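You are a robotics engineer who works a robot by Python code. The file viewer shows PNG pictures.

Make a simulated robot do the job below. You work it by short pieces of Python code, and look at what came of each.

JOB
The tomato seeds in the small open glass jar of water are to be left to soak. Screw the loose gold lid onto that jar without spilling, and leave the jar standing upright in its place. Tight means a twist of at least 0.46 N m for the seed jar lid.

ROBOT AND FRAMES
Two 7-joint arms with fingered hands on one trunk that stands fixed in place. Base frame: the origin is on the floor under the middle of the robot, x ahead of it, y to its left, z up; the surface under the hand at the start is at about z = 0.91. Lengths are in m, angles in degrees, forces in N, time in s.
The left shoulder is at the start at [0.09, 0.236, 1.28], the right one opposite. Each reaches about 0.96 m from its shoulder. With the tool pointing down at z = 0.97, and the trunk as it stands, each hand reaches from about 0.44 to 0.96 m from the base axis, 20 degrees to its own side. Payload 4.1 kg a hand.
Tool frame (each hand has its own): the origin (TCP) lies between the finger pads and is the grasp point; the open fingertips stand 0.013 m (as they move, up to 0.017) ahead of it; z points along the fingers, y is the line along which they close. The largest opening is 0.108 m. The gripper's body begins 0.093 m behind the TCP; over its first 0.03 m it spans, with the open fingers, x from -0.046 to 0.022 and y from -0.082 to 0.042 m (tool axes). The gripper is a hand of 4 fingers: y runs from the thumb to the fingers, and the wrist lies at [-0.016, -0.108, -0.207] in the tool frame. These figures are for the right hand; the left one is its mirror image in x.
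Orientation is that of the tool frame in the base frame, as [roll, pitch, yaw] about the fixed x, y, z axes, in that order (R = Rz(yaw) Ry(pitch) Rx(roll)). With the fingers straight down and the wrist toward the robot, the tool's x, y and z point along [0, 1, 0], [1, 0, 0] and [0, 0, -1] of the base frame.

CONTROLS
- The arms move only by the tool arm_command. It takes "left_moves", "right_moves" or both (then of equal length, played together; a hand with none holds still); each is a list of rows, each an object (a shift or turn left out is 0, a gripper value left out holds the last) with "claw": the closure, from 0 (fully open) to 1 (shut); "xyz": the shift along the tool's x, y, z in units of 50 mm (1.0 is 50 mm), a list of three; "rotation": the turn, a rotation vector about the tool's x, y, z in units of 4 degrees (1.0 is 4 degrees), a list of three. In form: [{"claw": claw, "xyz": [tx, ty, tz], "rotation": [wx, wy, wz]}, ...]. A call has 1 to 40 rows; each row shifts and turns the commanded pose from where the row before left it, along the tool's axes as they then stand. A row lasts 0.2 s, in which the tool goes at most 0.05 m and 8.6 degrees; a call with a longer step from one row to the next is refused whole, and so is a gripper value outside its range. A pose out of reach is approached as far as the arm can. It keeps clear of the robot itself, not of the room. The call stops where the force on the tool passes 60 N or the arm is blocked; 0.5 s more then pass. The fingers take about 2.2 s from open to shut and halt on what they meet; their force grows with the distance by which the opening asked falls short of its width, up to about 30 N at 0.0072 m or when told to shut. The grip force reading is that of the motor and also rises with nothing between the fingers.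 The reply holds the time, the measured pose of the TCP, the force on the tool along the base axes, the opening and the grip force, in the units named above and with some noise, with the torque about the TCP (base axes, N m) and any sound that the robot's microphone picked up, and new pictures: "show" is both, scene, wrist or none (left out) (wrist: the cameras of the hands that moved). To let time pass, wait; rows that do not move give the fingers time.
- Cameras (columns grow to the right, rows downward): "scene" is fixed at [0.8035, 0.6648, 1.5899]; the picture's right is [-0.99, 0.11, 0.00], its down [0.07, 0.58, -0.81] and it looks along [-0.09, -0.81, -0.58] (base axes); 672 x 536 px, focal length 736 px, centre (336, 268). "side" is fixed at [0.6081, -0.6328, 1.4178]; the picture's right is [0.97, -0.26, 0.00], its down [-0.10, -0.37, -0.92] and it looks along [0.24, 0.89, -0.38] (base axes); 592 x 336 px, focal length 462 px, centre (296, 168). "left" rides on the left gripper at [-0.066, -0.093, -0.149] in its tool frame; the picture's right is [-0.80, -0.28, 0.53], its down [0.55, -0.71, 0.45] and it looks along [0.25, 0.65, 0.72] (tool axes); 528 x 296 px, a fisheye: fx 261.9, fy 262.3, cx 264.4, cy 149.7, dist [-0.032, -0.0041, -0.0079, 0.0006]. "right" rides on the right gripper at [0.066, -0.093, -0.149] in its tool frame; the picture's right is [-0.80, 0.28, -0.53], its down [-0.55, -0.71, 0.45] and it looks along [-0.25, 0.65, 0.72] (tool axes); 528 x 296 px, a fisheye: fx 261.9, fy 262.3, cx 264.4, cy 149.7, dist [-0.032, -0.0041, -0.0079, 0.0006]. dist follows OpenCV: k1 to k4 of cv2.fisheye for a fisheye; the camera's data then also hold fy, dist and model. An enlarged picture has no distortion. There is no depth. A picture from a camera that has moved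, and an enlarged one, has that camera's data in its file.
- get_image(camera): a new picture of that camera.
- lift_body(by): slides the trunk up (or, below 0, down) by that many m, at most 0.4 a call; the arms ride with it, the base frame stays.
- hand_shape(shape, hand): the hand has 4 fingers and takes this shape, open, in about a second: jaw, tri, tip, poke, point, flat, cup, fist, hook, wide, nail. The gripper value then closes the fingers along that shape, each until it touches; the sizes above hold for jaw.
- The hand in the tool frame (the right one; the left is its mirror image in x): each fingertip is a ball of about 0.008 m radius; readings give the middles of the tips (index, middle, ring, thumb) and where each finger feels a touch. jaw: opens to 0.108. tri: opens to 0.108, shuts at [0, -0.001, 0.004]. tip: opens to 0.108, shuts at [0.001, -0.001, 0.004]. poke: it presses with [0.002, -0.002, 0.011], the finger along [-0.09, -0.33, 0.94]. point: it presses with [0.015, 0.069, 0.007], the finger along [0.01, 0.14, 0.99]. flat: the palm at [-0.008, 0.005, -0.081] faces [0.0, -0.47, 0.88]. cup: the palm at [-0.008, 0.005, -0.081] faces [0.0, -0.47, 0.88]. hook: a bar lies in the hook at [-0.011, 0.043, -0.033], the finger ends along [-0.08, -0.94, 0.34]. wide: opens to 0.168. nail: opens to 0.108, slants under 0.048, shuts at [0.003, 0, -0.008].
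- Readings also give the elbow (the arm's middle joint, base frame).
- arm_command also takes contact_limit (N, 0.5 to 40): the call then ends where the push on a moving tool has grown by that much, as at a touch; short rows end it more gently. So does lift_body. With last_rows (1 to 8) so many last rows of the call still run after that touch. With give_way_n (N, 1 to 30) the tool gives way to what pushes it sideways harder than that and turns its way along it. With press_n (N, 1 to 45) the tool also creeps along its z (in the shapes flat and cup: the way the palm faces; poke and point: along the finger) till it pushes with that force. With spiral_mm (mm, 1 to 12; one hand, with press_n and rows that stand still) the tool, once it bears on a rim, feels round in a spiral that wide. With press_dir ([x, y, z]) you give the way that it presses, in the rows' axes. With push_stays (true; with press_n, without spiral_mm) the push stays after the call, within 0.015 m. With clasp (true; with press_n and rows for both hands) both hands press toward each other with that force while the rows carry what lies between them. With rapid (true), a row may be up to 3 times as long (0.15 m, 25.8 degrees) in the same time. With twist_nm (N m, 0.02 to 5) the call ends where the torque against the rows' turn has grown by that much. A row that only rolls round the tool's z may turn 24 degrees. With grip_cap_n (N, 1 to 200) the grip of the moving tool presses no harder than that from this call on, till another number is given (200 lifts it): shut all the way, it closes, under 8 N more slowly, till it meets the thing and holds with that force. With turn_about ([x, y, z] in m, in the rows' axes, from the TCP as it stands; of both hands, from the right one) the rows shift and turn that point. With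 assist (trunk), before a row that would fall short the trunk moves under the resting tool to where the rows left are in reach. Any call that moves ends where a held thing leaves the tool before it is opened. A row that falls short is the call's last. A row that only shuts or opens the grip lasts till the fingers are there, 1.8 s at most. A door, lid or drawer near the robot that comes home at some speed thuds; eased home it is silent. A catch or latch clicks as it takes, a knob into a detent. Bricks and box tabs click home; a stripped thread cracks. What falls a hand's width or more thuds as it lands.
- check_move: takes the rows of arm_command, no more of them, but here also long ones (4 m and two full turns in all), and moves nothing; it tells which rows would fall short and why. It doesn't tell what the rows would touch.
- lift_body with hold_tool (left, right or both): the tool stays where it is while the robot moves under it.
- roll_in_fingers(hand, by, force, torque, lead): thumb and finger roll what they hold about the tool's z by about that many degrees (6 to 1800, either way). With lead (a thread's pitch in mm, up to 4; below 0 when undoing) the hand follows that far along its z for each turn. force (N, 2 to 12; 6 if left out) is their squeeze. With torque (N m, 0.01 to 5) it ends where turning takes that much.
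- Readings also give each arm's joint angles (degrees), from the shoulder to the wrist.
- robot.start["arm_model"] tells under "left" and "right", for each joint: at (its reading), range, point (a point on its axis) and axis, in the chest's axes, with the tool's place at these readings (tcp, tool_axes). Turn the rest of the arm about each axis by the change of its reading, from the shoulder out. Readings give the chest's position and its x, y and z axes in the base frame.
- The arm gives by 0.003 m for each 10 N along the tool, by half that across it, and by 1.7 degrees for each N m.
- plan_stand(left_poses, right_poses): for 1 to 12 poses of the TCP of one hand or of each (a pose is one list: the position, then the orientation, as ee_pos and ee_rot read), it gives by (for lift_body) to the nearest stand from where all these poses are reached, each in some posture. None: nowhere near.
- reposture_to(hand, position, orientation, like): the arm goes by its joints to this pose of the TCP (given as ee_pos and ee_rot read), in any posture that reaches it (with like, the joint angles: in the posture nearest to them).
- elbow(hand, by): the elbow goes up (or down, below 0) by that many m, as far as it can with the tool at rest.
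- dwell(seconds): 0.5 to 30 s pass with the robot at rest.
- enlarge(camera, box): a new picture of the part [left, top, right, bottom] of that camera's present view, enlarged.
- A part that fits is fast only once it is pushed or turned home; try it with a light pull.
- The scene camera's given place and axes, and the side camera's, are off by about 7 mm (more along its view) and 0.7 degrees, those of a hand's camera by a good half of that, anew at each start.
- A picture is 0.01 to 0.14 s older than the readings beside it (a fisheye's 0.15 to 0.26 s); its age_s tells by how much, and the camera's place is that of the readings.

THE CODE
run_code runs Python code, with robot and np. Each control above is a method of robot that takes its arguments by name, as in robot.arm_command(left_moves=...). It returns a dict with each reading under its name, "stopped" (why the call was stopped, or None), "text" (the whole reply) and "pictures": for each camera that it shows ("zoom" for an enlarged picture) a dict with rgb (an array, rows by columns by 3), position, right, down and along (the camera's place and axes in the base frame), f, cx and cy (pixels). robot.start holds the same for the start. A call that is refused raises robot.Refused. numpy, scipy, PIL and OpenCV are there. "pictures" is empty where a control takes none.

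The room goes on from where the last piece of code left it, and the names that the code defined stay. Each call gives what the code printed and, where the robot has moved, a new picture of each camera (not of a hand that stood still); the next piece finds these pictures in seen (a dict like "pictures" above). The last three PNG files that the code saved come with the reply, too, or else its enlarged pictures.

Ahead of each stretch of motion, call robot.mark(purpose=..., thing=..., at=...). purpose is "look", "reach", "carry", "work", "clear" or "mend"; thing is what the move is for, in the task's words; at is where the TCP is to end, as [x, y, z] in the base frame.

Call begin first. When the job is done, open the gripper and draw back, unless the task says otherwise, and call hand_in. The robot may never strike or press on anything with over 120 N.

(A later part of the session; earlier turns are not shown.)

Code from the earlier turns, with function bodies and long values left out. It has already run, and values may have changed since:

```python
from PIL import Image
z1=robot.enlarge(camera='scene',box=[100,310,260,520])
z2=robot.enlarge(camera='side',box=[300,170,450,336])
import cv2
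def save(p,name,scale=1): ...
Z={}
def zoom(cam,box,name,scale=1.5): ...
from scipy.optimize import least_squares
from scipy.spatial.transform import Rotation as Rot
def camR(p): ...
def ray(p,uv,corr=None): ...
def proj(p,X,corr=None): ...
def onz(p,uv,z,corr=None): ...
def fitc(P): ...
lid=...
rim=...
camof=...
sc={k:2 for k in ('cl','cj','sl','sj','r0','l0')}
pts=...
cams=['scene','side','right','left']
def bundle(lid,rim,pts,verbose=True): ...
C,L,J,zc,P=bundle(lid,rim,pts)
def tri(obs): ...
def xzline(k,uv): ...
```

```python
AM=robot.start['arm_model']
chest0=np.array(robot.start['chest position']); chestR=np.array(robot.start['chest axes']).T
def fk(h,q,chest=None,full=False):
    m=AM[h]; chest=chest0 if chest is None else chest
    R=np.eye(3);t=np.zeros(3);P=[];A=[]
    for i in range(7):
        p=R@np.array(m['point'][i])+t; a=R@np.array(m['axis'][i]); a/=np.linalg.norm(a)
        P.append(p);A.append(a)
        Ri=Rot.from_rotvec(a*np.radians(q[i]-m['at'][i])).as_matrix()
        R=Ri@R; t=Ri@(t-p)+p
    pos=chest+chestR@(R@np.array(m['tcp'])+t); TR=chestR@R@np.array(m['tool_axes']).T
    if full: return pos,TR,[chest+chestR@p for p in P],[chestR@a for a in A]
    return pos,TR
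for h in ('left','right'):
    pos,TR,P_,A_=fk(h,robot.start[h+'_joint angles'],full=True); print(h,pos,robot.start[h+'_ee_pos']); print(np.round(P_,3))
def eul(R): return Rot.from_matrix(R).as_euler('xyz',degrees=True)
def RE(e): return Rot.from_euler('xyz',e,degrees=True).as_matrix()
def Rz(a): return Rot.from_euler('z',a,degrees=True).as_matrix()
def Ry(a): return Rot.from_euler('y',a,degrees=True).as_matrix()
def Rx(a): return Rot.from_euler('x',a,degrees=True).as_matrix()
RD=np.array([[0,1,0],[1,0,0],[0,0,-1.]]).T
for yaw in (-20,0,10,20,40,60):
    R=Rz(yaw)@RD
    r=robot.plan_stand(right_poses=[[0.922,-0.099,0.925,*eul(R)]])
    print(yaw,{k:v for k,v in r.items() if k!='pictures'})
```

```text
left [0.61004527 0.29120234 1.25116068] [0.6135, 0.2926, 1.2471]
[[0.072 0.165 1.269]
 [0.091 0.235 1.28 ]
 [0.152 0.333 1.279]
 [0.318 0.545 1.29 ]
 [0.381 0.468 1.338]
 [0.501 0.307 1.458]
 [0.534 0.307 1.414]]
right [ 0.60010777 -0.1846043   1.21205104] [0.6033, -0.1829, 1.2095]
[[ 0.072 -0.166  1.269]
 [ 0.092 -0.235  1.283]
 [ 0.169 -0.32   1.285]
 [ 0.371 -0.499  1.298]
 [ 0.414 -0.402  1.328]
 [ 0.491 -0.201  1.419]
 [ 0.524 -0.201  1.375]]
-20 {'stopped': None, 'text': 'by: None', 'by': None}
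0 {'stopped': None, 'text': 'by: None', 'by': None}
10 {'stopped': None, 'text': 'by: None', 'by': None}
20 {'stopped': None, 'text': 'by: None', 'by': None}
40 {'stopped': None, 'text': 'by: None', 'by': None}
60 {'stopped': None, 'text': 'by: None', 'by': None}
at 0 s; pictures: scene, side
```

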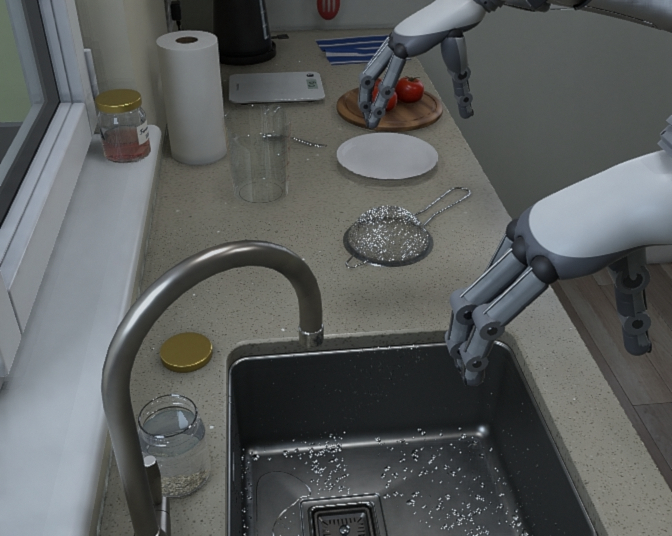

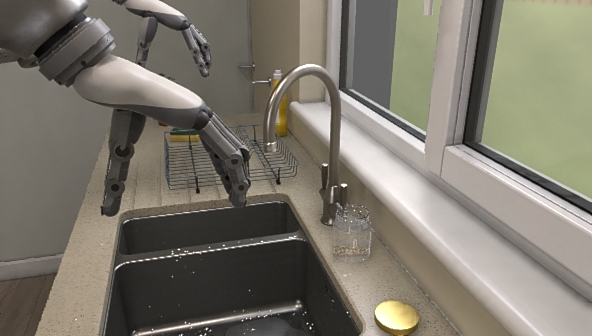

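```python
def ik(h,pos,R,q0,chest=None,w=1e-4):
    lo,hi=np.array(AM[h]['range']).T
    q0=np.clip(q0,lo+1.01,hi-1.01)
    def f(q):
        p,T=fk(h,q,chest)
        return np.r_[(p-pos),0.2*Rot.from_matrix(T@R.T).as_rotvec(),w*np.radians(q-q0)]
    s=least_squares(f,q0,bounds=(lo+1,hi-1),max_nfev=100)
    return s.x,np.linalg.norm(s.fun[:3]),np.degrees(np.linalg.norm(s.fun[3:6])/.2)
qR0=np.array(robot.start['right_joint angles']);qL0=np.array(robot.start['left_joint angles'])
# wrist centre & shoulder centre
def isect(ps,as_):
    A=np.zeros((3,3));b=np.zeros(3)
    for p,a in zip(ps,as_):
        M=np.eye(3)-np.outer(a,a);A+=M;b+=M@p
    X=np.linalg.solve(A,b);return X,[round(np.linalg.norm((np.eye(3)-np.outer(a,a))@(X-p)),4) for p,a in zip(ps,as_)]
pos,TR,P_,A_=fk('right',qR0,full=True)
print(isect(P_[:3],A_[:3]));W,e=isect(P_[4:],A_[4:]);print(W,e,TR.T@(W-pos))
for e4 in (2,10,20,30,40):
    q=qR0.copy();q[3]=e4;pos,TR,P_,A_=fk('right',q,full=True);print(e4,np.linalg.norm(P_[5]-isect(P_[:3],A_[:3])[0]))
for yaw in (-20,0,10,20,40,60,90):
    out=[]
    for lean in (3,6,10,15,20,30,40,50):
        R=Rz(8)@Ry(-lean)@Rz(yaw-8)@RD
        r=robot.plan_stand(right_poses=[[0.922,-0.099,0.922,*eul(R)]])
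        out.append((lean,r['by']))
    print(yaw,out)
```

```text
(array([ 0.08356241, -0.23139899,  1.28496302]), [np.float64(0.0125), np.float64(0.0098), np.float64(0.0045)])
[ 0.46584236 -0.19306772  1.39943506] [np.float64(0.0326), np.float64(0.0), np.float64(0.0326)] [-0.00860921 -0.1335754  -0.18788029]
2 0.7264186575314981
10 0.7328359039701122
20 0.7358647285327533
30 0.7333261116645665
40 0.7252396628846423
-20 [(3, None), (6, None), (10, None), (15, -0.2), (20, -0.2), (30, -0.2), (40, -0.2), (50, -0.3)]
0 [(3, None), (6, None), (10, None), (15, -0.1), (20, -0.2), (30, -0.2), (40, -0.2), (50, -0.3)]
10 [(3, None), (6, None), (10, None), (15, -0.1), (20, -0.2), (30, -0.2), (40, -0.2), (50, -0.3)]
20 [(3, None), (6, None), (10, None), (15, -0.2), (20, -0.2), (30, -0.2), (40, -0.2), (50, -0.3)]
40 [(3, None), (6, None), (10, None), (15, None), (20, None), (30, -0.2), (40, -0.2), (50, -0.3)]
60 [(3, None), (6, None), (10, None), (15, None), (20, None), (30, None), (40, -0.2), (50, -0.2)]
90 [(3, None), (6, None), (10, None), (15, None), (20, None), (30, None), (40, None), (50, -0.2)]
at 0 s; pictures: scene, side
```

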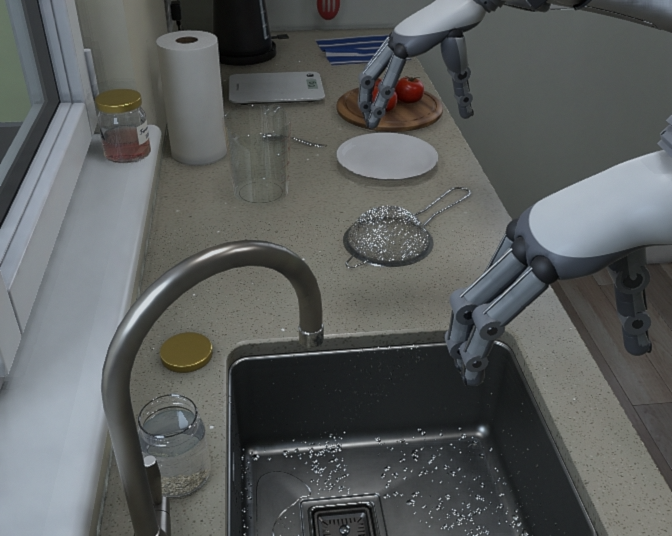

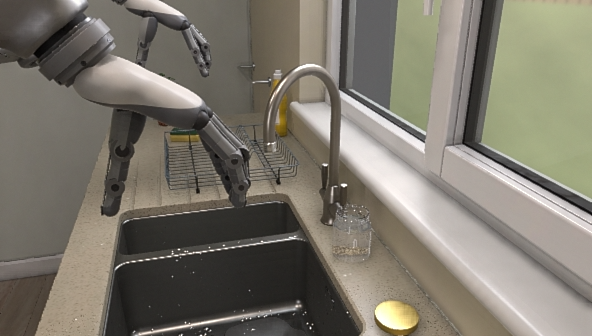

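```python
from scipy.optimize import minimize
rng=np.random.default_rng(0)
def maxreach(h,y,z,R,dz,seeds=4):
    lo,hi=np.array(AM[h]['range']).T; ch=chest0+[0,0,dz]; best=(0,None)
    for s in range(seeds):
        q0=np.array([80,20,-30,40,60,-60,60.]) if s==0 else rng.uniform([40,0,-90,20,-120,-90,-120],[100,50,60,60,120,90,120])
        def f(q):
            p,T=fk(h,q,ch)
            return np.r_[0.02*(p[0]-1.3),p[1]-y,p[2]-z,0.3*Rot.from_matrix(T@R.T).as_rotvec()]
        r=least_squares(f,q0,bounds=(lo+2,hi-2),max_nfev=60)
        p,T=fk(h,r.x,ch)
        if np.linalg.norm(r.fun[1:])<.002 and p[0]>best[0]: best=(round(p[0],3),r.x.round(0))
    return best
import time;t0=time.time()
for dz in (0,-0.1,-0.2):
    for lean in (0,5,10):
        print(dz,lean,maxreach('right',-.099,.92,Rz(8)@Ry(-lean)@RD,dz))
print(time.time()-t0)
def rows_to(p0,R0,p1,R1,n):
    return None
R0=RE(robot.start['right_ee_rot']);p0=np.array(robot.start['right_ee_pos'])
R1=Rz(8)@RD;p1=np.array([.922,-.099,.922])
r=robot.check_move(right_moves=[{'xyz':list(R0.T@(p1-p0)/.05),'rotation':list(np.degrees(Rot.from_matrix(R0.T@R1).as_rotvec())/4)}])
print(r['text'])
```

```text
0 0 (np.float64(0.901), array([ 81.,  10., -95.,  21.,  90., -37.,  26.]))
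0 5 (np.float64(0.916), array([  80.,   10., -100.,   21.,   90.,  -31.,   30.]))
0 10 (np.float64(0.93), array([ 77.,  10., -91.,  20.,  76., -27.,  34.]))
-0.1 0 (np.float64(0.917), array([ 88.,  13., -89.,  21.,  90., -46.,  22.]))
-0.1 5 (np.float64(0.933), array([ 87.,  13., -92.,  21.,  90., -40.,  25.]))
-0.1 10 (np.float64(0.949), array([ 87.,  12., -97.,  21.,  90., -33.,  28.]))
-0.2 0 (np.float64(0.918), array([ 95.,  15., -84.,  21.,  90., -54.,  20.]))
-0.2 5 (np.float64(0.937), array([ 93.,  15., -80.,  21.,  83., -49.,  21.]))
-0.2 10 (np.float64(0.954), array([ 92.,  15., -81.,  21.,  82., -43.,  23.]))
14.931523323059082
right hand would fall short: row 1 (row 1: the arm is stretched; short by 0.023 m and 0.0 degrees; no clear posture reaches the last pose from here; with assist the robot looks for a place from which the rows are in reach)
right fingertips at the last pose, as now bent (base frame): [[0.98, -0.082, 0.919], [0.984, -0.101, 0.919], [0.987, -0.118, 0.923], [0.862, -0.115, 0.921]]
at 0 s; pictures: scene, side
```

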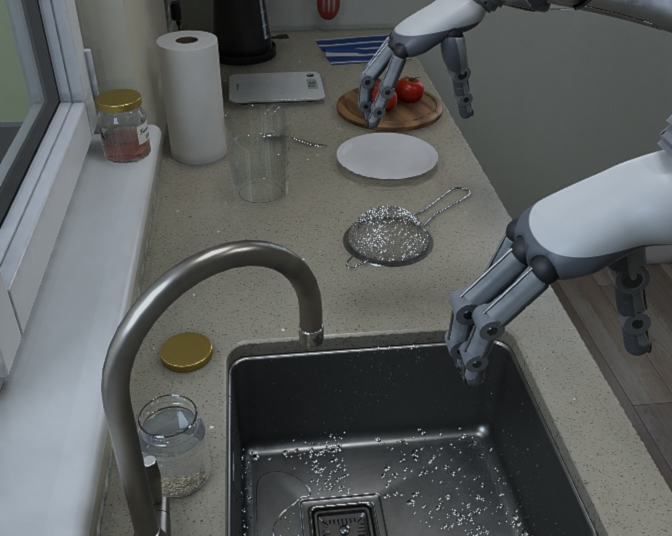

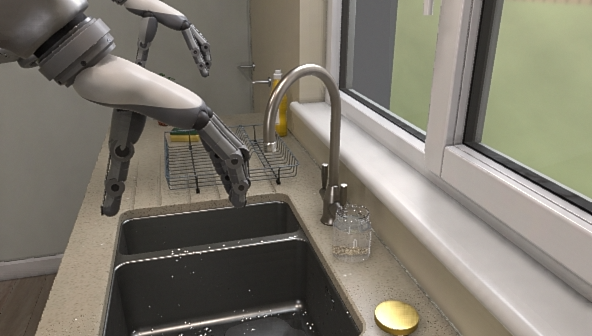

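```python
a=zoom('side',[20,0,290,230],'shand',2)
b=zoom('scene',[430,120,672,400],'chand',2)
c=zoom('scene',[340,0,520,140],'chandR',2)
camof.update(shand='side',chand='scene',chandR='scene'); sc.update(shand=2,chand=2,chandR=2)
def overlay(name,h,rd):
    p=Z[name]; im=cv2.resize(p['rgb'],None,fx=2,fy=2,interpolation=cv2.INTER_CUBIC).copy()
    R=RE(rd[h+'_ee_rot']);t=np.array(rd[h+'_ee_pos'])
    for y in np.arange(-.14,.1,.02):
        for z in np.arange(-.22,.021,.02):
            uv=proj(p,t+R@[0,y,z],C[camof[name]])[0]*2
            col=(255,0,0) if abs(y)<1e-6 or abs(z)<1e-6 else ((0,255,0) if abs(z+.1)<1e-6 else (255,255,0))
            cv2.circle(im,tuple(int(v) for v in uv),2,col,-1)
    for f in rd[h+'_fingertips']:
        uv=proj(p,t+R@np.array(f),C[camof[name]])[0]*2; cv2.circle(im,tuple(int(v) for v in uv),4,(0,255,255),1)
    Image.fromarray(im).save(name+'.png')
overlay('shand','right',robot.start);overlay('chand','left',robot.start);overlay('chandR','right',robot.start)
```

```text
at 0 s; pictures: shand.png, chand.png, chandR.png
```

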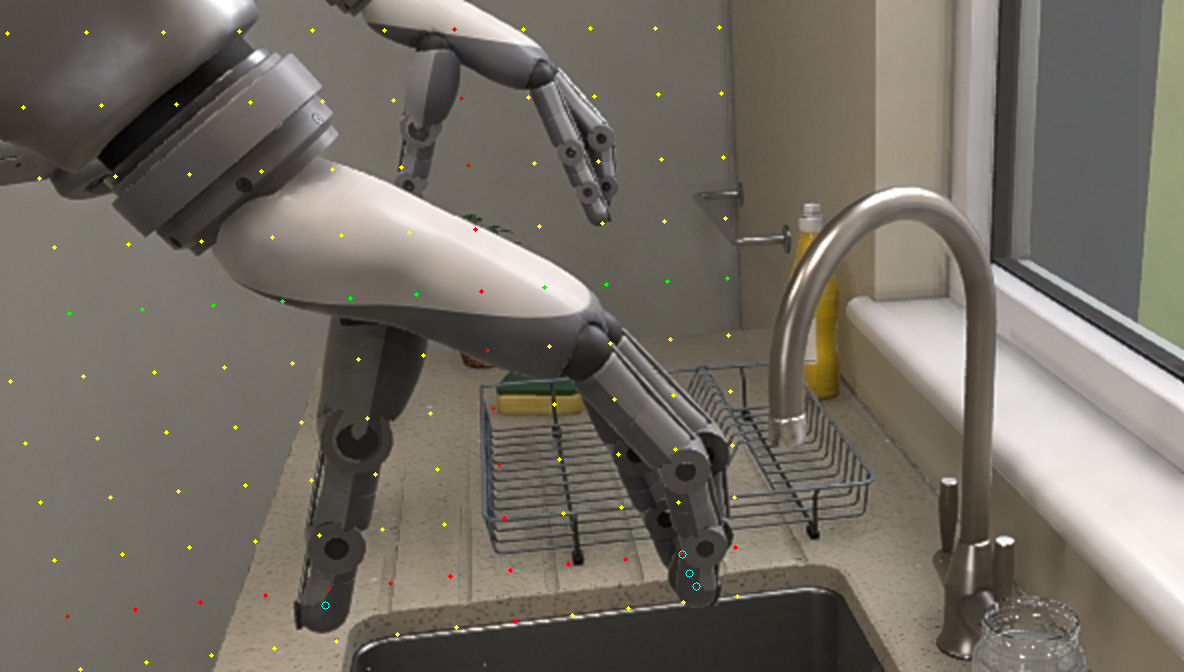

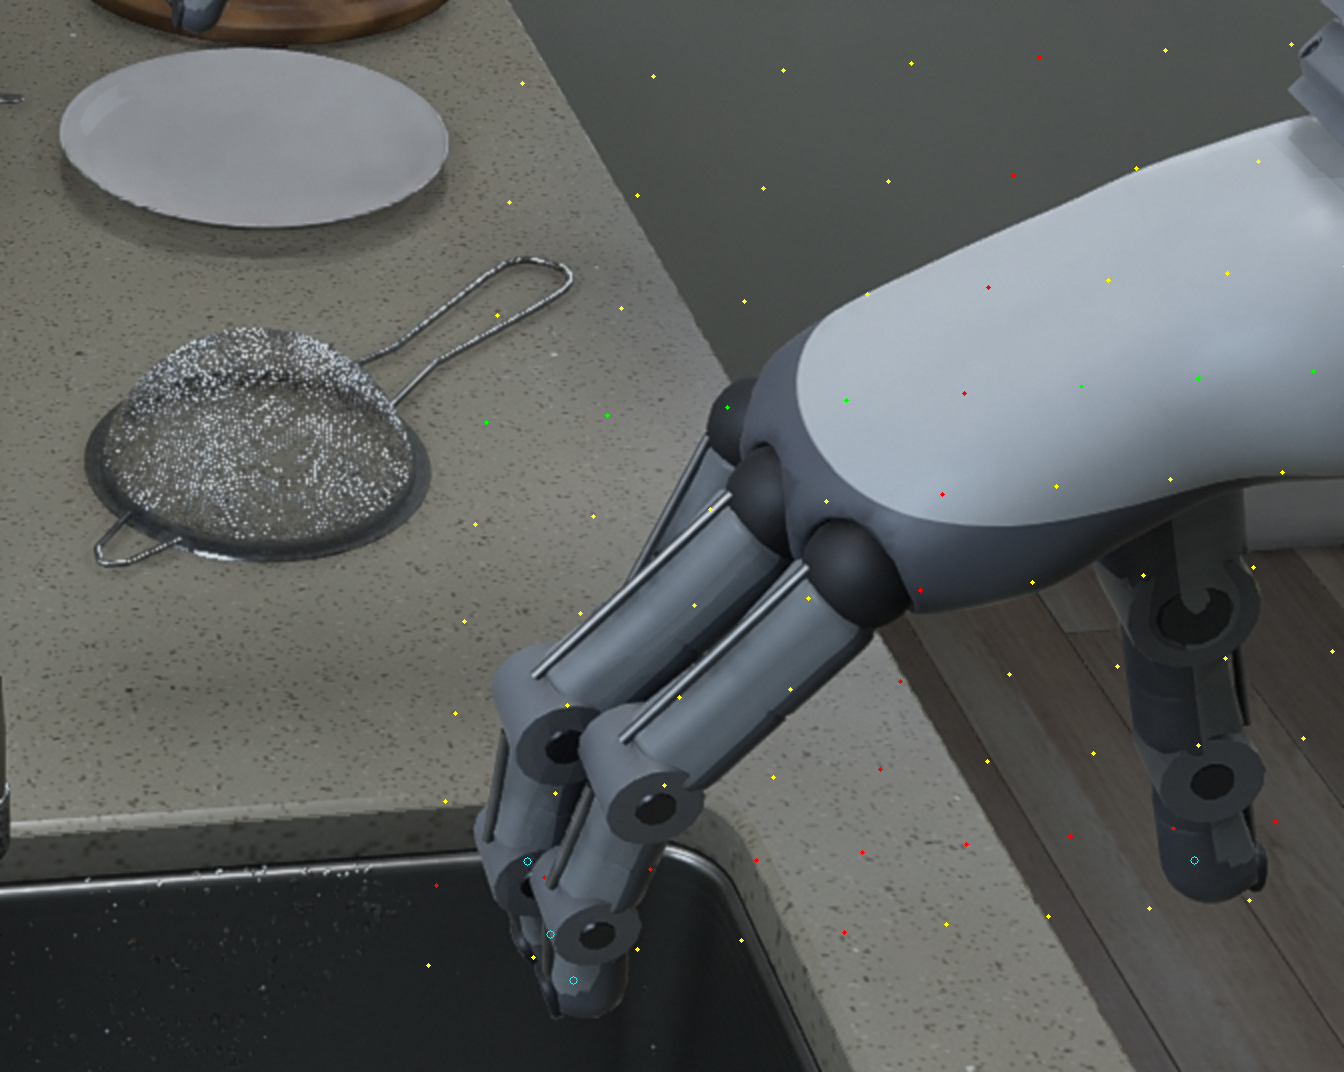

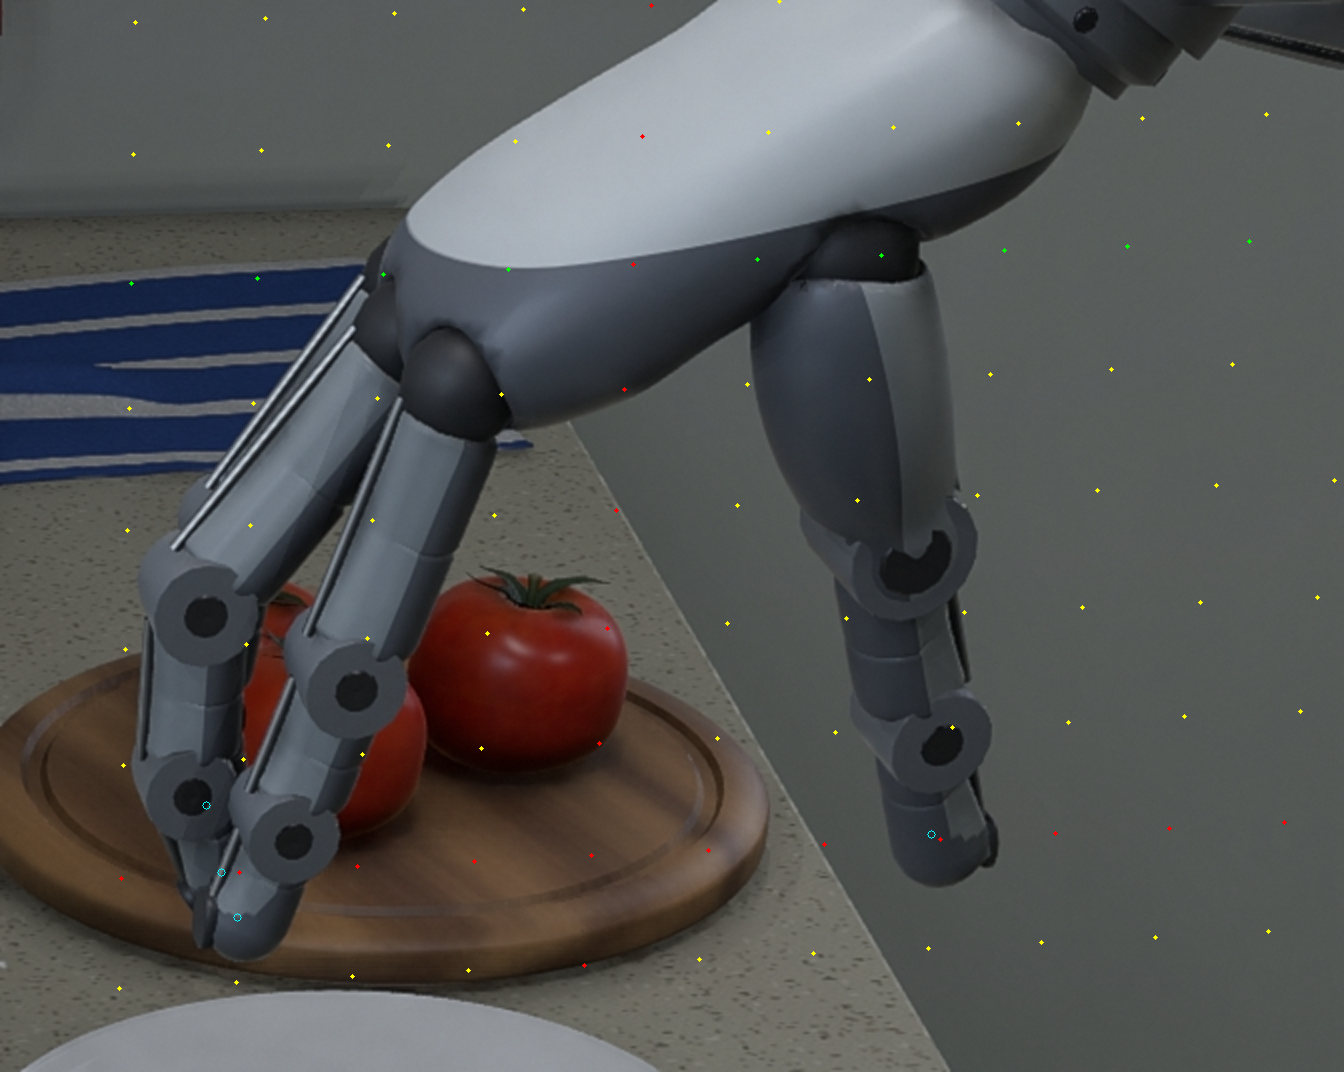

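```python
def radial(k,uv,cen):
    o,d=ray(Z[k],np.array(uv)/sc.get(k,1),C[camof[k]]); d=d[0]
    t=((cen[:2]-o[:2])@d[:2])/(d[:2]@d[:2]); X=o+t*d
    return round(np.linalg.norm(X[:2]-cen[:2]),4),round(X[2]-zc,4)
for uv in [(362,310),(360,420),(358,530),(689,310),(681,440),(674,540),(370,270),(680,272),(392,245),(668,250),(388,205),(672,215)]: print(uv,radial('sj',uv,J))
for uv in [(945,400),(968,560),(990,740),(920,330),(893,275)]: print('c',uv,radial('cj',uv,J))
def side(yaw,pitch):   # left hand, index up
    R=np.array([[0,0,-1.],[0,1,0],[1,0,0]]).T
    return Rz(yaw)@Ry(pitch)@R
def slerp(R0,R1,s): return R0@Rot.from_rotvec(s*Rot.from_matrix(R0.T@R1).as_rotvec()).as_matrix()
def simpath(h,q,way,dz,n=8,verbose=True):
    ch=chest0+[0,0,dz]; p0,R0=fk(h,q,ch)
    for p1,R1 in way:
        p1=np.array(p1)
        for s in np.linspace(0,1,n+1)[1:]:
            q,e,a=ik(h,p0+(p1-p0)*s,slerp(R0,R1,s),q,ch,w=1e-3)
        _,_,P_,_=fk(h,q,ch,True)
        if verbose: print(p1,q.round(0),round(e,4),round(a,1),'elbow',P_[3].round(3),'wrist',P_[5].round(3))
        p0,R0=p1,R1
    return q
q=simpath('left',qL0,[((.70,.12,1.0),side(-15,25)),((.82,.10,.975),side(0,15)),((.925,.10,.958),side(3,15)),((.82,.08,.98),side(-5,15)),((.66,-.05,.98),side(-35,15))],-.15)
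for yaw in (-20,-10,0,5,10):
    print(yaw,robot.plan_stand(left_poses=[[.925,.1,.958,*eul(side(yaw,15))]])['by'])
```

```text
(362, 310) (np.float64(0.0373), np.float64(0.0586))
(360, 420) (np.float64(0.0367), np.float64(0.0291))
(358, 530) (np.float64(0.0361), np.float64(-0.001))
(689, 310) (np.float64(0.0373), np.float64(0.0648))
(681, 440) (np.float64(0.0377), np.float64(0.0305))
(674, 540) (np.float64(0.0378), np.float64(0.0033))
(370, 270) (np.float64(0.0358), np.float64(0.0691))
(680, 272) (np.float64(0.0346), np.float64(0.0743))
(392, 245) (np.float64(0.031), np.float64(0.0758))
(668, 250) (np.float64(0.0315), np.float64(0.0796))
(388, 205) (np.float64(0.0323), np.float64(0.0861))
(672, 215) (np.float64(0.0319), np.float64(0.0886))
c (945, 400) (np.float64(0.0367), np.float64(0.0616))
c (968, 560) (np.float64(0.0366), np.float64(0.032))
c (990, 740) (np.float64(0.036), np.float64(-0.0027))
c (920, 330) (np.float64(0.0349), np.float64(0.0745))
c (893, 275) (np.float64(0.0327), np.float64(0.0847))
[0.7  0.12 1.  ] [  49.   27.  -52.  114.  -15. -110.  149.] 0.0 0.0 elbow [0.39  0.348 0.915] wrist [0.484 0.066 1.073]
[0.82  0.1   0.975] [  58.   16.  -56.   75.  -22. -100.  168.] 0.0 0.0 elbow [0.424 0.258 0.94 ] wrist [ 0.616 -0.008  1.013]
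[0.925 0.1   0.958] [ 67.  -3. -30.  29. -44. -73. 171.] 0.0 0.0 elbow [0.429 0.131 0.979] wrist [ 0.727 -0.019  0.996]
[0.82 0.08 0.98] [ 48.   1. -31.  73. -46. -84. 150.] 0.0 0.0 elbow [0.376 0.184 0.876] wrist [ 0.607 -0.01   1.018]
[ 0.66 -0.05  0.98] [ 33.   1. -45. 107. -40. -81. 133.] 0.0 0.0 elbow [0.298 0.199 0.805] wrist [ 0.431 -0.022  1.018]
-20 -0.2
-10 -0.2
0 -0.2
5 None
10 None
at 0 s; pictures: scene, side
```

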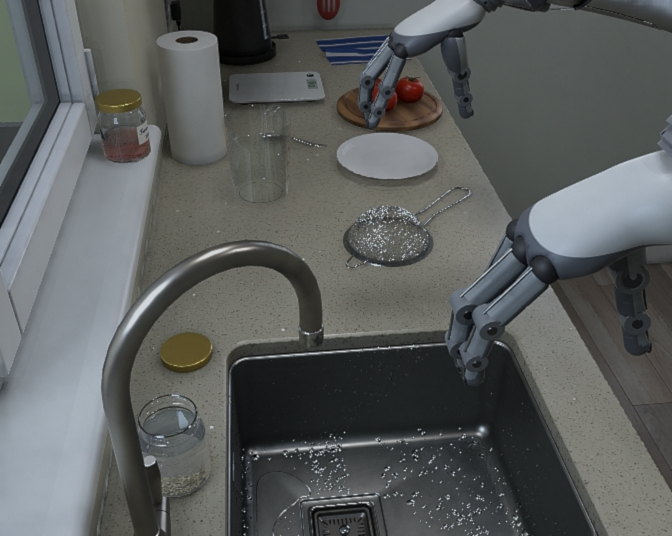

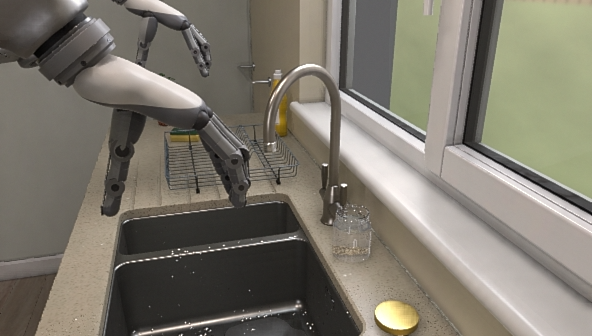

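```python
def sols(h,pos,R,dz,N=30):
    lo,hi=np.array(AM[h]['range']).T; ch=chest0+[0,0,dz]; out=[]
    for s in range(N):
        q0=rng.uniform([20,0,-140,30,-160,-100,-160],[110,70,60,100,160,100,160])
        q,e,a=ik(h,np.array(pos),R,q0,ch,w=1e-4)
        if e<.001 and a<.5:
            _,_,P_,_=fk(h,q,ch,True); out.append((q.round(0),P_[3].round(3)))
    out.sort(key=lambda t:(np.sign(t[0][5]),t[1][2]))
    return out
for yaw,pitch in ((-5,15),(-5,35)):
  for pos in ((.925,.1,.958),(.80,.1,.97)):
    print('---',yaw,pitch,pos)
    for q,e in sols('left',pos,side(yaw,pitch),-.13,16): print(q,e)
```

```text
--- -5 15 (0.925, 0.1, 0.958)
[ 59. -10.   2.  36. -74. -56. 161.] [0.4   0.115 0.956]
[ 61. -16.  25.  36. -95. -48. 160.] [0.391 0.084 0.962]
[ 60.   2. -33.  40. -42. -67. 167.] [0.42  0.169 0.964]
[ 62.   6. -46.  42. -30. -71. 171.] [0.43  0.19  0.975]
[ 62.   6. -46.  42. -30. -71. 171.] [0.43  0.19  0.975]
[ 62.   6. -46.  42. -30. -71. 171.] [0.43  0.19  0.975]
[  75.   17.  -86.   51.    6.  -78. -171.] [0.462 0.232 1.049]
[ 57.  -4.  -1.  61. 124.  63. -44.] [0.405 0.154 0.944]
[ 58.   1. -10.  60. 132.  68. -39.] [0.417 0.178 0.954]
[ 59.   4. -17.  59. 137.  71. -36.] [0.425 0.194 0.965]
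[  86.   17.  -87.   46. -163.   75.    1.] [0.476 0.209 1.128]
[  86.   17.  -87.   46. -163.   75.    1.] [0.476 0.209 1.128]
[  94.   14. -110.   41. -143.   69.    9.] [0.474 0.176 1.161]
[  96.   12. -117.   40. -137.   67.   11.] [0.472 0.165 1.168]
[  96.   12. -117.   40. -137.   67.   11.] [0.471 0.164 1.169]
--- -5 15 (0.8, 0.1, 0.97)
[ 38. -19.  -2.  75. -73. -61. 138.] [0.299 0.086 0.862]
[ 38. -19.  -2.  75. -74. -61. 138.] [0.298 0.085 0.862]
[ 54.  19. -58.  82. -23. -98. 168.] [0.409 0.286 0.94 ]
[ 56.  21. -61.  83. -20. -99. 171.] [0.415 0.293 0.951]
[ 105.   23. -132.   96.   41.  -89. -131.] [0.468 0.225 1.246]
[ 36. -13.  -2.  97. 122.  68. -64.] [0.305 0.124 0.849]
[ 38.  -7.  -8.  96. 126.  74. -60.] [0.321 0.157 0.85 ]
[ 36. -22.   7.  97. 116.  59. -69.] [0.285 0.076 0.858]
[ 36. -22.   7.  97. 116.  59. -69.] [0.285 0.076 0.858]
[ 44.   9. -24.  95. 139.  89. -46.] [0.37  0.244 0.885]
[ 56.  22. -43.  92. 157. 100. -29.] [0.42  0.303 0.964]
[ 60.  25. -50.  91. 163. 102. -23.] [0.433 0.312 0.993]
[ 60.  25. -50.  91. 163. 102. -23.] [0.433 0.312 0.993]
[  86.   30.  -87.   84. -163.  100.    8.] [0.473 0.292 1.152]
[ 100.   25. -109.   81. -145.   92.   23.] [0.473 0.239 1.223]
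[ 100.   25. -110.   80. -144.   91.   24.] [0.472 0.236 1.226]
--- -5 35 (0.925, 0.1, 0.958)
[ 68.  -5. -12.  34. -40. -71. 140.] [0.429 0.123 1.006]
[ 68.  -5. -10.  34. -42. -71. 140.] [0.429 0.121 1.006]
[ 69. -11.  11.  32. -61. -65. 137.] [0.421 0.095 1.011]
[ 69. -12.  15.  31. -64. -64. 136.] [0.42  0.09  1.012]
[ 69. -12.  15.  31. -65. -64. 136.] [0.419 0.09  1.012]
[ 70.   6. -46.  41.  -9. -79. 150.] [0.448 0.175 1.02 ]
[ 71.   9. -53.  43.  -2. -80. 154.] [0.453 0.187 1.029]
[ 65.  -3.   5.  54. 135.  75. -62.] [0.432 0.147 0.996]
[ 66.  -1.   1.  53. 139.  76. -60.] [0.436 0.157 1.   ]
[ 68. -17.  36.  57. 110.  61. -73.] [0.406 0.075 1.   ]
[ 66.   1.  -3.  52. 142.  77. -59.] [0.44  0.165 1.005]
[ 68.   5. -14.  50. 152.  80. -53.] [0.45  0.186 1.021]
[ 71.  10. -25.  48. 162.  81. -47.] [0.459 0.202 1.043]
[  95.   15. -101.   33. -128.   68.  -21.] [0.474 0.179 1.174]
[ 102.   10. -131.   31. -100.   59.  -18.] [0.467 0.147 1.195]
--- -5 35 (0.8, 0.1, 0.97)
[ 47. -10. -13.  75. -49. -88. 123.] [0.358 0.125 0.896]
[ 48. -21.   3.  73. -63. -77. 116.] [0.334 0.067 0.904]
[ 50.   2. -29.  78. -32. -97. 133.] [0.386 0.189 0.908]
[  96.   32. -108.   94.   44.  -92. -163.] [0.47  0.289 1.209]
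[ 104.   30. -119.   95.   52.  -85. -156.] [0.465 0.26  1.254]
[ 105.   29. -121.   95.   53.  -84. -155.] [0.464 0.255 1.261]
[ 116.   21. -137.   96.   63.  -70. -147.] [0.445 0.192 1.312]
[ 46. -22.  13.  95. 120.  77. -87.] [0.326 0.066 0.896]
[  77.   30.  -62.   82. -163.  104.  -23.] [0.466 0.309 1.102]
[  97.   30.  -96.   77. -136.   90.   -3.] [0.471 0.272 1.221]
[  99.   30.  -99.   76. -133.   88.   -2.] [0.47  0.266 1.23 ]
[ 100.   30. -100.   76. -132.   87.   -1.] [0.469 0.263 1.235]
[ 108.   26. -115.   75. -121.   79.    5.] [0.461 0.227 1.275]
[ 113.   22. -124.   74. -114.   73.    8.] [0.453 0.2   1.295]
[ 113.   22. -125.   74. -113.   72.    8.] [0.451 0.195 1.298]
[ 116.   20. -130.   73. -109.   68.   10.] [0.446 0.178 1.307]
at 0 s; pictures: none, as the robot has not moved
```

```python
def sideF(yaw,pitch):   # left hand, ring finger up, fingers on the -y side
    R=np.array([[0,0,1.],[0,-1,0],[1,0,0]]).T
    return Rz(yaw)@Ry(pitch)@R
for yaw,pitch in ((10,12),(25,12)):
  for pos in ((.925,.1,.94),):
    print('---',yaw,pitch,pos,robot.plan_stand(left_poses=[[*pos,*eul(sideF(yaw,pitch))]])['by'])
    for q,e in sols('left',pos,sideF(yaw,pitch),-.13,16): print(q,e)
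for yaw in (10,25):
    print(yaw)
    q=simpath('left',qL0,[((.70,.10,1.02),sideF(yaw,35)),((.82,.07,.96),sideF(yaw,12)),((.925,.10,.94),sideF(yaw,12)),((.82,.07,.96),sideF(yaw,12)),((.70,-.03,1.0),sideF(yaw-20,12))],-.13)
```

```text
--- 10 12 (0.925, 0.1, 0.94) -0.2
[  49.   -1.    2.   70.   26.  -38. -103.] [0.383 0.189 0.904]
[  50.   -6.   11.   70.   25.  -41. -111.] [0.382 0.16  0.91 ]
[ 53.  23. -42.  67.  14. -19. -45.] [0.408 0.318 0.948]
[ 56.  27. -51.  65.   3. -15. -26.] [0.415 0.335 0.97 ]
[ 59.  30. -59.  61. -13. -11.  -1.] [0.423 0.348 0.992]
[ 59.  30. -59.  61. -13. -11.  -1.] [0.423 0.348 0.993]
[ 59.  31. -61.  61. -17. -10.   3.] [0.424 0.349 0.996]
[ 60.  31. -62.  60. -21.  -9.   9.] [0.426 0.351 1.002]
[ 61.  32. -65.  58. -29.  -8.  19.] [0.429 0.354 1.01 ]
[101. -12. 133.  62. -11. -55. 171.] [0.437 0.06  1.161]
[  93.   33. -129.   54.  -60.  -27.  110.] [0.47  0.306 1.185]
[  96.   31. -136.   54.  -57.  -29.  114.] [0.471 0.292 1.197]
[  50.   10.    1.   54. -124.   29.   54.] [0.398 0.255 0.919]
[  86.   37.  -96.   69.  162.   21. -139.] [0.463 0.338 1.163]
[  92.   35. -108.   70.  156.   26. -122.] [0.467 0.316 1.189]
--- 25 12 (0.925, 0.1, 0.94) -0.2
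[ 49.  -3.  -5.  62. -10. -29. -65.] [0.38  0.168 0.905]
[ 49.   4. -17.  62. -12. -29. -50.] [0.388 0.206 0.908]
[ 50.   8. -25.  62. -14. -29. -39.] [0.395 0.232 0.915]
[ 54. -16.  21.  64.  -7. -31. -96.] [0.37  0.092 0.927]
[ 57.  23. -53.  61. -17. -30.  -4.] [0.423 0.304 0.969]
[ 58.  24. -56.  61. -18. -30.  -0.] [0.426 0.309 0.977]
[ 66.  30. -73.  61. -19. -31.  19.] [0.442 0.329 1.024]
[103. -18. 131.  65.  -2. -38. 171.] [0.414 0.021 1.155]
[103. -18. 131.  65.  -2. -38. 171.] [0.414 0.021 1.155]
[103. -18. 131.  65.  -2. -38. 171.] [0.414 0.021 1.155]
[  51.  -10.   31.   61. -163.   30.   57.] [0.376 0.14  0.91 ]
[  51.  -10.   31.   61. -163.   30.   57.] [0.376 0.14  0.91 ]
10
[0.7  0.1  1.02] [ 62.  55. -61. 122.  30. -53.  -6.] 0.0 0.0 elbow [0.38  0.481 1.085] wrist [0.523 0.179 1.152]
[0.82 0.07 0.96] [ 51.  36. -57.  92.  -8. -32. -10.] 0.0 0.0 elbow [0.389 0.395 0.967] wrist [0.605 0.142 1.019]
[0.925 0.1   0.94 ] [ 57.  29. -56.  63.  -5. -13. -13.] 0.0 0.0 elbow [0.42  0.343 0.982] wrist [0.71  0.172 0.999]
[0.82 0.07 0.96] [ 51.  36. -57.  92.  -8. -32. -10.] 0.0 0.0 elbow [0.389 0.395 0.966] wrist [0.605 0.142 1.019]
[ 0.7  -0.03  1.  ] [ 55.  41. -65. 111.  -1. -31. -13.] 0.0 0.0 elbow [0.394 0.418 1.   ] wrist [0.523 0.111 1.059]
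25
[0.7  0.1  1.02] [ 67.  51. -67. 122.  21. -69.  10.] 0.0 0.0 elbow [0.406 0.449 1.095] wrist [0.509 0.13  1.152]
[0.82 0.07 0.96] [ 62.  36. -74.  90. -15. -52.  12.] 0.0 0.0 elbow [0.425 0.375 1.02 ] wrist [0.594 0.084 1.019]
[0.925 0.1   0.94 ] [ 65.  29. -71.  61. -19. -31.  17.] 0.0 0.0 elbow [0.44  0.328 1.019] wrist [0.699 0.114 0.999]
[0.82 0.07 0.96] [ 62.  36. -74.  90. -15. -52.  12.] 0.0 0.0 elbow [0.425 0.375 1.02 ] wrist [0.594 0.084 1.019]
[ 0.7  -0.03  1.  ] [ 64.  39. -77. 112. -12. -52.   7.] 0.0 0.0 elbow [0.425 0.39  1.038] wrist [0.492 0.06  1.059]
at 0 s; pictures: scene, side
```

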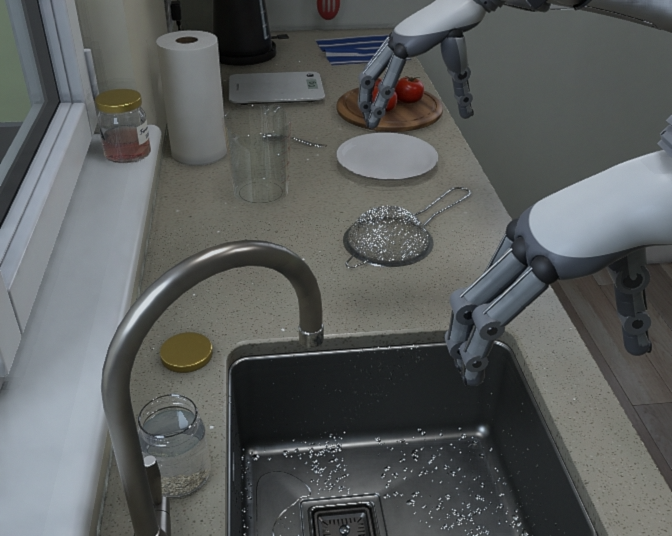

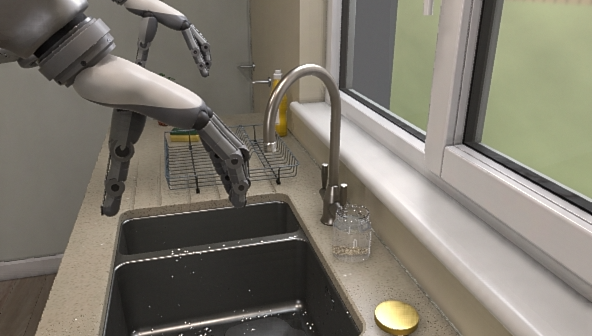

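```python
def yawrange(pos,dz):
    ch=chest0+[0,0,dz]; q,e,a=ik('right',np.array(pos),RD,qR0,ch,w=1e-3); out=[]
    for sgn in (1,-1):
        qq=q.copy(); last=0;ql=qq
        for y in range(10,200,10):
            qq,e,a=ik('right',np.array(pos),Rz(sgn*y)@RD,qq,ch,w=1e-3)
            if e>.001 or a>.5: break
            last=sgn*y; ql=qq
        out.append((last,ql.round(0),fk('right',ql,ch,True)[2][3].round(2)))
    return out
for dz in (-.12,0):
    for pos in ((.62,-.05,1.07),(.68,-.05,1.07),(.56,-.05,1.07)):
        print(dz,pos,yawrange(pos,dz))
def relrow(p0,R0,p1,R1,claw=None):
    r={'xyz':[float(v) for v in R0.T@(np.array(p1)-p0)/.05],'rotation':[float(v) for v in np.degrees(Rot.from_matrix(R0.T@R1).as_rotvec())/4]}
    if claw is not None: r['claw']=float(claw)
    return r
p0=np.array(robot.start['right_ee_pos']);R0=RE(robot.start['right_ee_rot'])
for pos in ((.62,-.05,1.07),(.62,-.05,1.19)):
  for sgn in (1,-1):
    rows=[relrow(p0,R0,pos,RD)]+[{'rotation':[0,0,sgn*2.5]}]*20
    r=robot.check_move(right_moves=rows);print(pos,sgn,r['text'][:420])
print(r.keys())
```

```text
-0.12 (0.62, -0.05, 1.07) [(190, array([ 110.,   26.,  -92.,   59.,  143., -114., -133.]), array([ 0.45, -0.22,  1.31])), (-130, array([ 131.,   11., -134.,   64.,  157., -101.,  171.]), array([ 0.39, -0.1 ,  1.39]))]
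-0.12 (0.68, -0.05, 1.07) [(150, array([  97.,   24.,  -62.,   43.,  126., -114.,  -99.]), array([ 0.47, -0.23,  1.24])), (-130, array([ 119.,    7., -130.,   39.,  147., -114.,  166.]), array([ 0.43, -0.09,  1.31]))]
-0.12 (0.56, -0.05, 1.07) [(190, array([ 100.,   34.,  -72.,   80.,  137., -114., -113.]), array([ 0.46, -0.29,  1.27])), (-120, array([ 139.,   16., -131.,   85.,  154.,  -91.,  171.]), array([ 0.35, -0.12,  1.44]))]
0 (0.62, -0.05, 1.07) [(190, array([  90.,   25.,  -73.,   66.,  122., -114., -125.]), array([ 0.48, -0.25,  1.3 ])), (-130, array([ 124.,    5., -141.,   66.,  159.,  -89.,  171.]), array([ 0.41, -0.08,  1.45]))]
0 (0.68, -0.05, 1.07) [(180, array([ 100.,   10., -102.,   26.,  141., -114., -144.]), array([ 0.46, -0.14,  1.32])), (-140, array([ 110.,   -1., -144.,   33.,  161., -107.,  171.]), array([ 0.44, -0.07,  1.35]))]
0 (0.56, -0.05, 1.07) [(190, array([  83.,   30.,  -63.,   85.,  121., -114., -110.]), array([ 0.47, -0.3 ,  1.27])), (-120, array([ 133.,    7., -137.,   87.,  156.,  -77.,  171.]), array([ 0.38, -0.08,  1.5 ]))]
(0.62, -0.05, 1.07) 1 right hand would fall short: row 15, 16, 17, 18, 19, 20, 21 (row 15: joint 5, 7 at its end (1 is at the shoulder); short by 0.001 m and 5.0 degrees; another posture of the arm reaches the last pose; with assist the robot looks for a place from which the rows are in reach)
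right fingertips at the last pose, as now bent (base frame): [[0.558, -0.039, 1.066], [0.564, -0.02, 1.066], [0.57, -0.003, 1.07], [0.678, -0.065, 
(0.62, -0.05, 1.07) -1 every row is in reach
right fingertips at the last pose, as now bent (base frame): [[0.564, -0.08, 1.066], [0.557, -0.063, 1.066], [0.551, -0.046, 1.07], [0.674, -0.023, 1.068]]
(0.62, -0.05, 1.19) 1 right hand would fall short: row 15, 16, 17, 18, 19, 20, 21 (row 15: joint 5, 7 at its end (1 is at the shoulder); short by 0.002 m and 3.0 degrees; another posture of the arm reaches the last pose; with assist the robot looks for a place from which the rows are in reach)
right fingertips at the last pose, as now bent (base frame): [[0.558, -0.039, 1.186], [0.563, -0.02, 1.186], [0.569, -0.003, 1.19], [0.678, -0.065,
(0.62, -0.05, 1.19) -1 every row is in reach
right fingertips at the last pose, as now bent (base frame): [[0.564, -0.08, 1.186], [0.556, -0.063, 1.186], [0.55, -0.046, 1.19], [0.673, -0.023, 1.188]]
dict_keys(['stopped', 'text', 'every row is in reach', 'right fingertips at the last pose, as now bent (base frame)', 'pictures'])
at 0 s; pictures: scene, side
```

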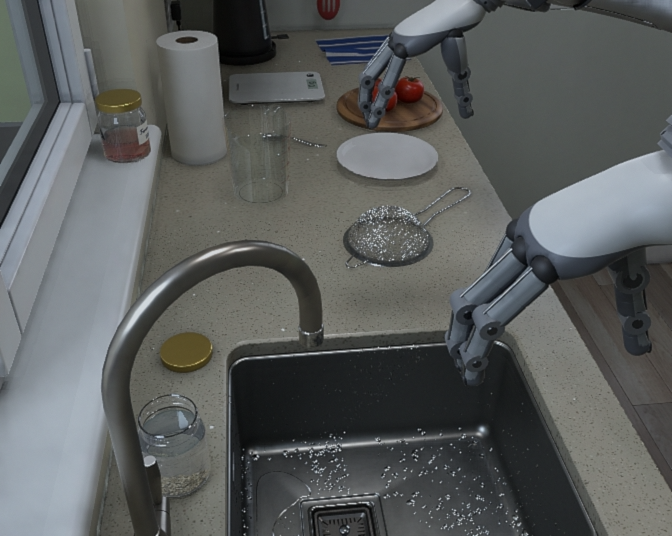

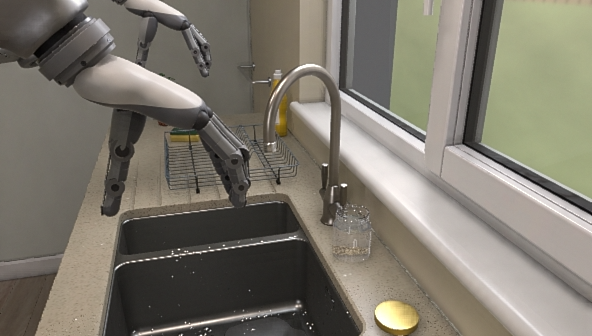

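```python
from scipy.interpolate import CubicSpline, PchipInterpolator
ST={'r':robot.start}
CMD={h:[np.array(robot.start[h+'_ee_pos']),RE(robot.start[h+'_ee_rot'])] for h in ('left','right')}
def meas(h,r=None):
    r=ST['r'] if r is None else r
    return np.array(r[h+'_ee_pos']),RE(r[h+'_ee_rot'])
def show(r,hs=('left','right')):
    ST['r']=r
    print('t',r.get('t'),'stopped',r['stopped'],'chest',r.get('chest position'))
    for h in hs:
        print(h,r[h+'_ee_pos'],r[h+'_ee_rot'],'F',r[h+'_contact_force'],'M',r[h+'_moment'],'open',r[h+'_opening'],'grip',r[h+'_finger_force'])
        print('   q',r[h+'_joint angles'],'elbow',r[h+'_elbow'],'tips',r[h+'_fingertips'])
    known={'stopped','text','t','pictures','chest position','chest axes','trunk travel left (down, up)'}
    for k,v in r.items():
        if k not in known and not any(k==h+s for h in ('left','right') for s in ('_ee_pos','_ee_rot','_contact_force','_moment','_opening','_finger_force','_shape','_fingertips','_joint angles','_elbow')): print('   ',k,':',v)
def path(p0,R0,way,v=.04,w=7.,n=None,ease=.25):
    """smooth poses through waypoints [(p,R),...]; v m/row, w deg/row at the peak"""
    ps=[np.array(p0)]+[np.array(p,float) for p,_ in way]; Rs=[R0]+[R for _,R in way]
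    d=[max(np.linalg.norm(ps[i+1]-ps[i])/v,np.degrees(Rot.from_matrix(Rs[i].T@Rs[i+1]).magnitude())/w,1e-3) for i in range(len(way))]
    s=np.r_[0,np.cumsum(d)]
    qs=Rot.from_matrix(np.array(Rs)).as_quat()
    for i in range(1,len(qs)):
        if qs[i]@qs[i-1]<0: qs[i]*=-1
    fp=PchipInterpolator(s,np.array(ps)); fq=PchipInterpolator(s,qs)
    ss=np.linspace(0,s[-1],400); PP=fp(ss); RR=Rot.from_quat(fq(ss))
    dd=np.maximum(np.linalg.norm(np.diff(PP,axis=0),axis=1)/v,np.degrees((RR[:-1].inv()*RR[1:]).magnitude())/w)+1e-9
    cum=np.r_[0,np.cumsum(dd)]
    if n is None: n=max(2,int(np.ceil(cum[-1]/(1-ease))))
    t=np.linspace(0,1,201); vel=np.minimum(1,np.minimum(t,1-t)/max(ease,1e-6)+.08); u=np.r_[0,np.cumsum((vel[1:]+vel[:-1])/2)]; u/=u[-1]
    sv=np.interp(np.interp(np.arange(1,n+1)/n,t,u)*cum[-1],cum,ss)
    return [(fp(x),Rot.from_quat(fq(x)).as_matrix()) for x in sv]
def torows(p0,R0,poses,claw=None):
    rows=[]
    for i,(p,R) in enumerate(poses):
        c=None if claw is None else (claw[i] if hasattr(claw,'__len__') else claw)
        rows.append(relrow(p0,R0,p,R,c)); p0,R0=p,R
    return rows
robot.mark(purpose='reach',thing='gold lid',at=[0.91,-0.10,0.925])
r=robot.hand_shape(shape='tri',hand='right'); show(r,['right'])
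r=robot.lift_body(by=-0.13); show(r)
```

```text
t 0.9 stopped None chest [0.0068, 0.0001, 1.2683]
right [0.6029, -0.1826, 1.2097] [-179.8, 0.1, 89.9] F [0.3, -1.2, 0.4] M [-0.01, -0.01, 0.0] open 0.1055 grip 0.0
   q [72.8, 62.5, -47.9, 129.5, 65.1, -96.6, 76.5] elbow [0.3704, -0.497, 1.2941] tips [[0.0101, 0.0612, 0.0036], [-0.0092, 0.0616, 0.004], [-0.0258, -0.0087, -0.0566], [-0.0074, -0.0606, 0.0024]]
t 3.1 stopped None chest [0.0042, -0.0002, 1.1379]
left [0.6141, 0.2918, 1.1197] [-179.9, 0.0, 90.0] F [0.0, 0.2, 1.0] M [0.02, -0.01, 0.01] open 0.108 grip 0.1
   q [63.9, 70.9, -32.2, 123.6, 70.8, -95.9, 59.9] elbow [0.3185, 0.5443, 1.1603] tips [[-0.0087, 0.0606, 0.0039], [0.0108, 0.0613, 0.0039], [0.0278, 0.0621, -0.001], [0.0067, -0.0615, 0.002]]
right [0.6017, -0.1839, 1.0795] [-179.8, 0.0, 89.9] F [0.1, 0.4, -0.2] M [-0.02, -0.03, 0.0] open 0.1055 grip 0.1
   q [72.8, 62.5, -47.8, 129.3, 65.1, -96.6, 76.4] elbow [0.3706, -0.4964, 1.1672] tips [[0.0101, 0.0612, 0.0036], [-0.0092, 0.0616, 0.004], [-0.0262, -0.0079, -0.0599], [-0.0074, -0.0606, 0.0024]]
at 3 s; pictures: scene, right, left, side
```

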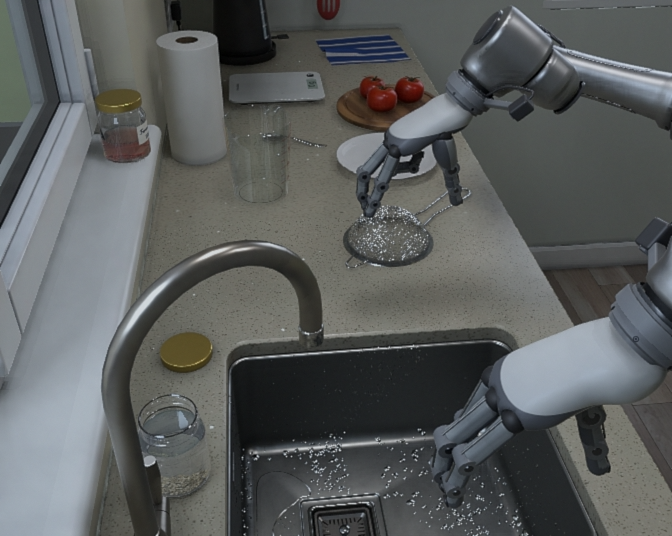

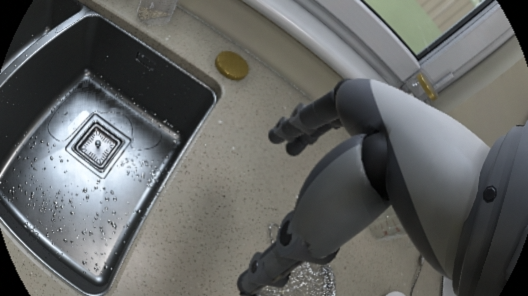

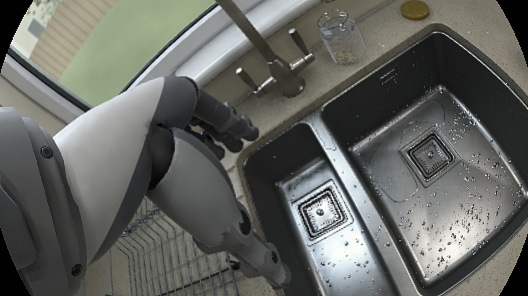

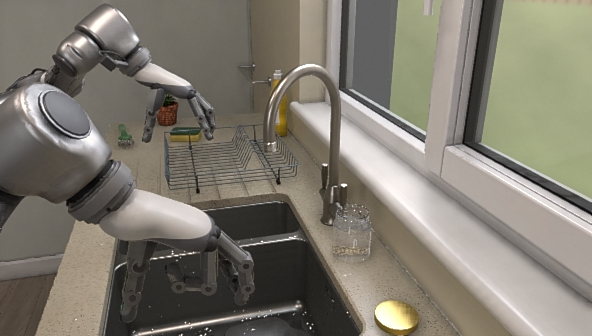

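```python
for h in ('left','right'): CMD[h]=list(meas(h))
def lidR(yaw,lean): return Rz(yaw)@Ry(-lean)@RD
p0,R0=CMD['right']
for yaw in (0,8,15):
  for x,lean in ((.910,0),(.915,0),(.920,0),(.922,2),(.915,2),(.922,4)):
    pre=(np.array([.86,-.107,.965]),lidR(yaw,8))
    rows=torows(p0,R0,path(p0,R0,[pre,((x,-.1,.923),lidR(yaw,lean))]))
    r=robot.check_move(right_moves=rows); print(yaw,x,lean,len(rows),r['text'].split('\n')[0][:150])
```

```text
0 0.91 0 13 every row is in reach
0 0.915 0 13 every row is in reach
0 0.92 0 13 every row is in reach
0 0.922 2 13 every row is in reach
0 0.915 2 13 every row is in reach
0 0.922 4 13 every row is in reach
8 0.91 0 13 every row is in reach
8 0.915 0 13 every row is in reach
8 0.92 0 13 every row is in reach
8 0.922 2 13 every row is in reach
8 0.915 2 13 every row is in reach
8 0.922 4 13 every row is in reach
15 0.91 0 13 every row is in reach
15 0.915 0 13 every row is in reach
15 0.92 0 13 right hand would fall short: row 13 (row 13: the arm is stretched; short by 0.004 m and 1.0 degrees; no clear posture reaches the last pose from here;
15 0.922 2 13 every row is in reach
15 0.915 2 13 every row is in reach
15 0.922 4 13 every row is in reach
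at 3 s; pictures: scene, side
```

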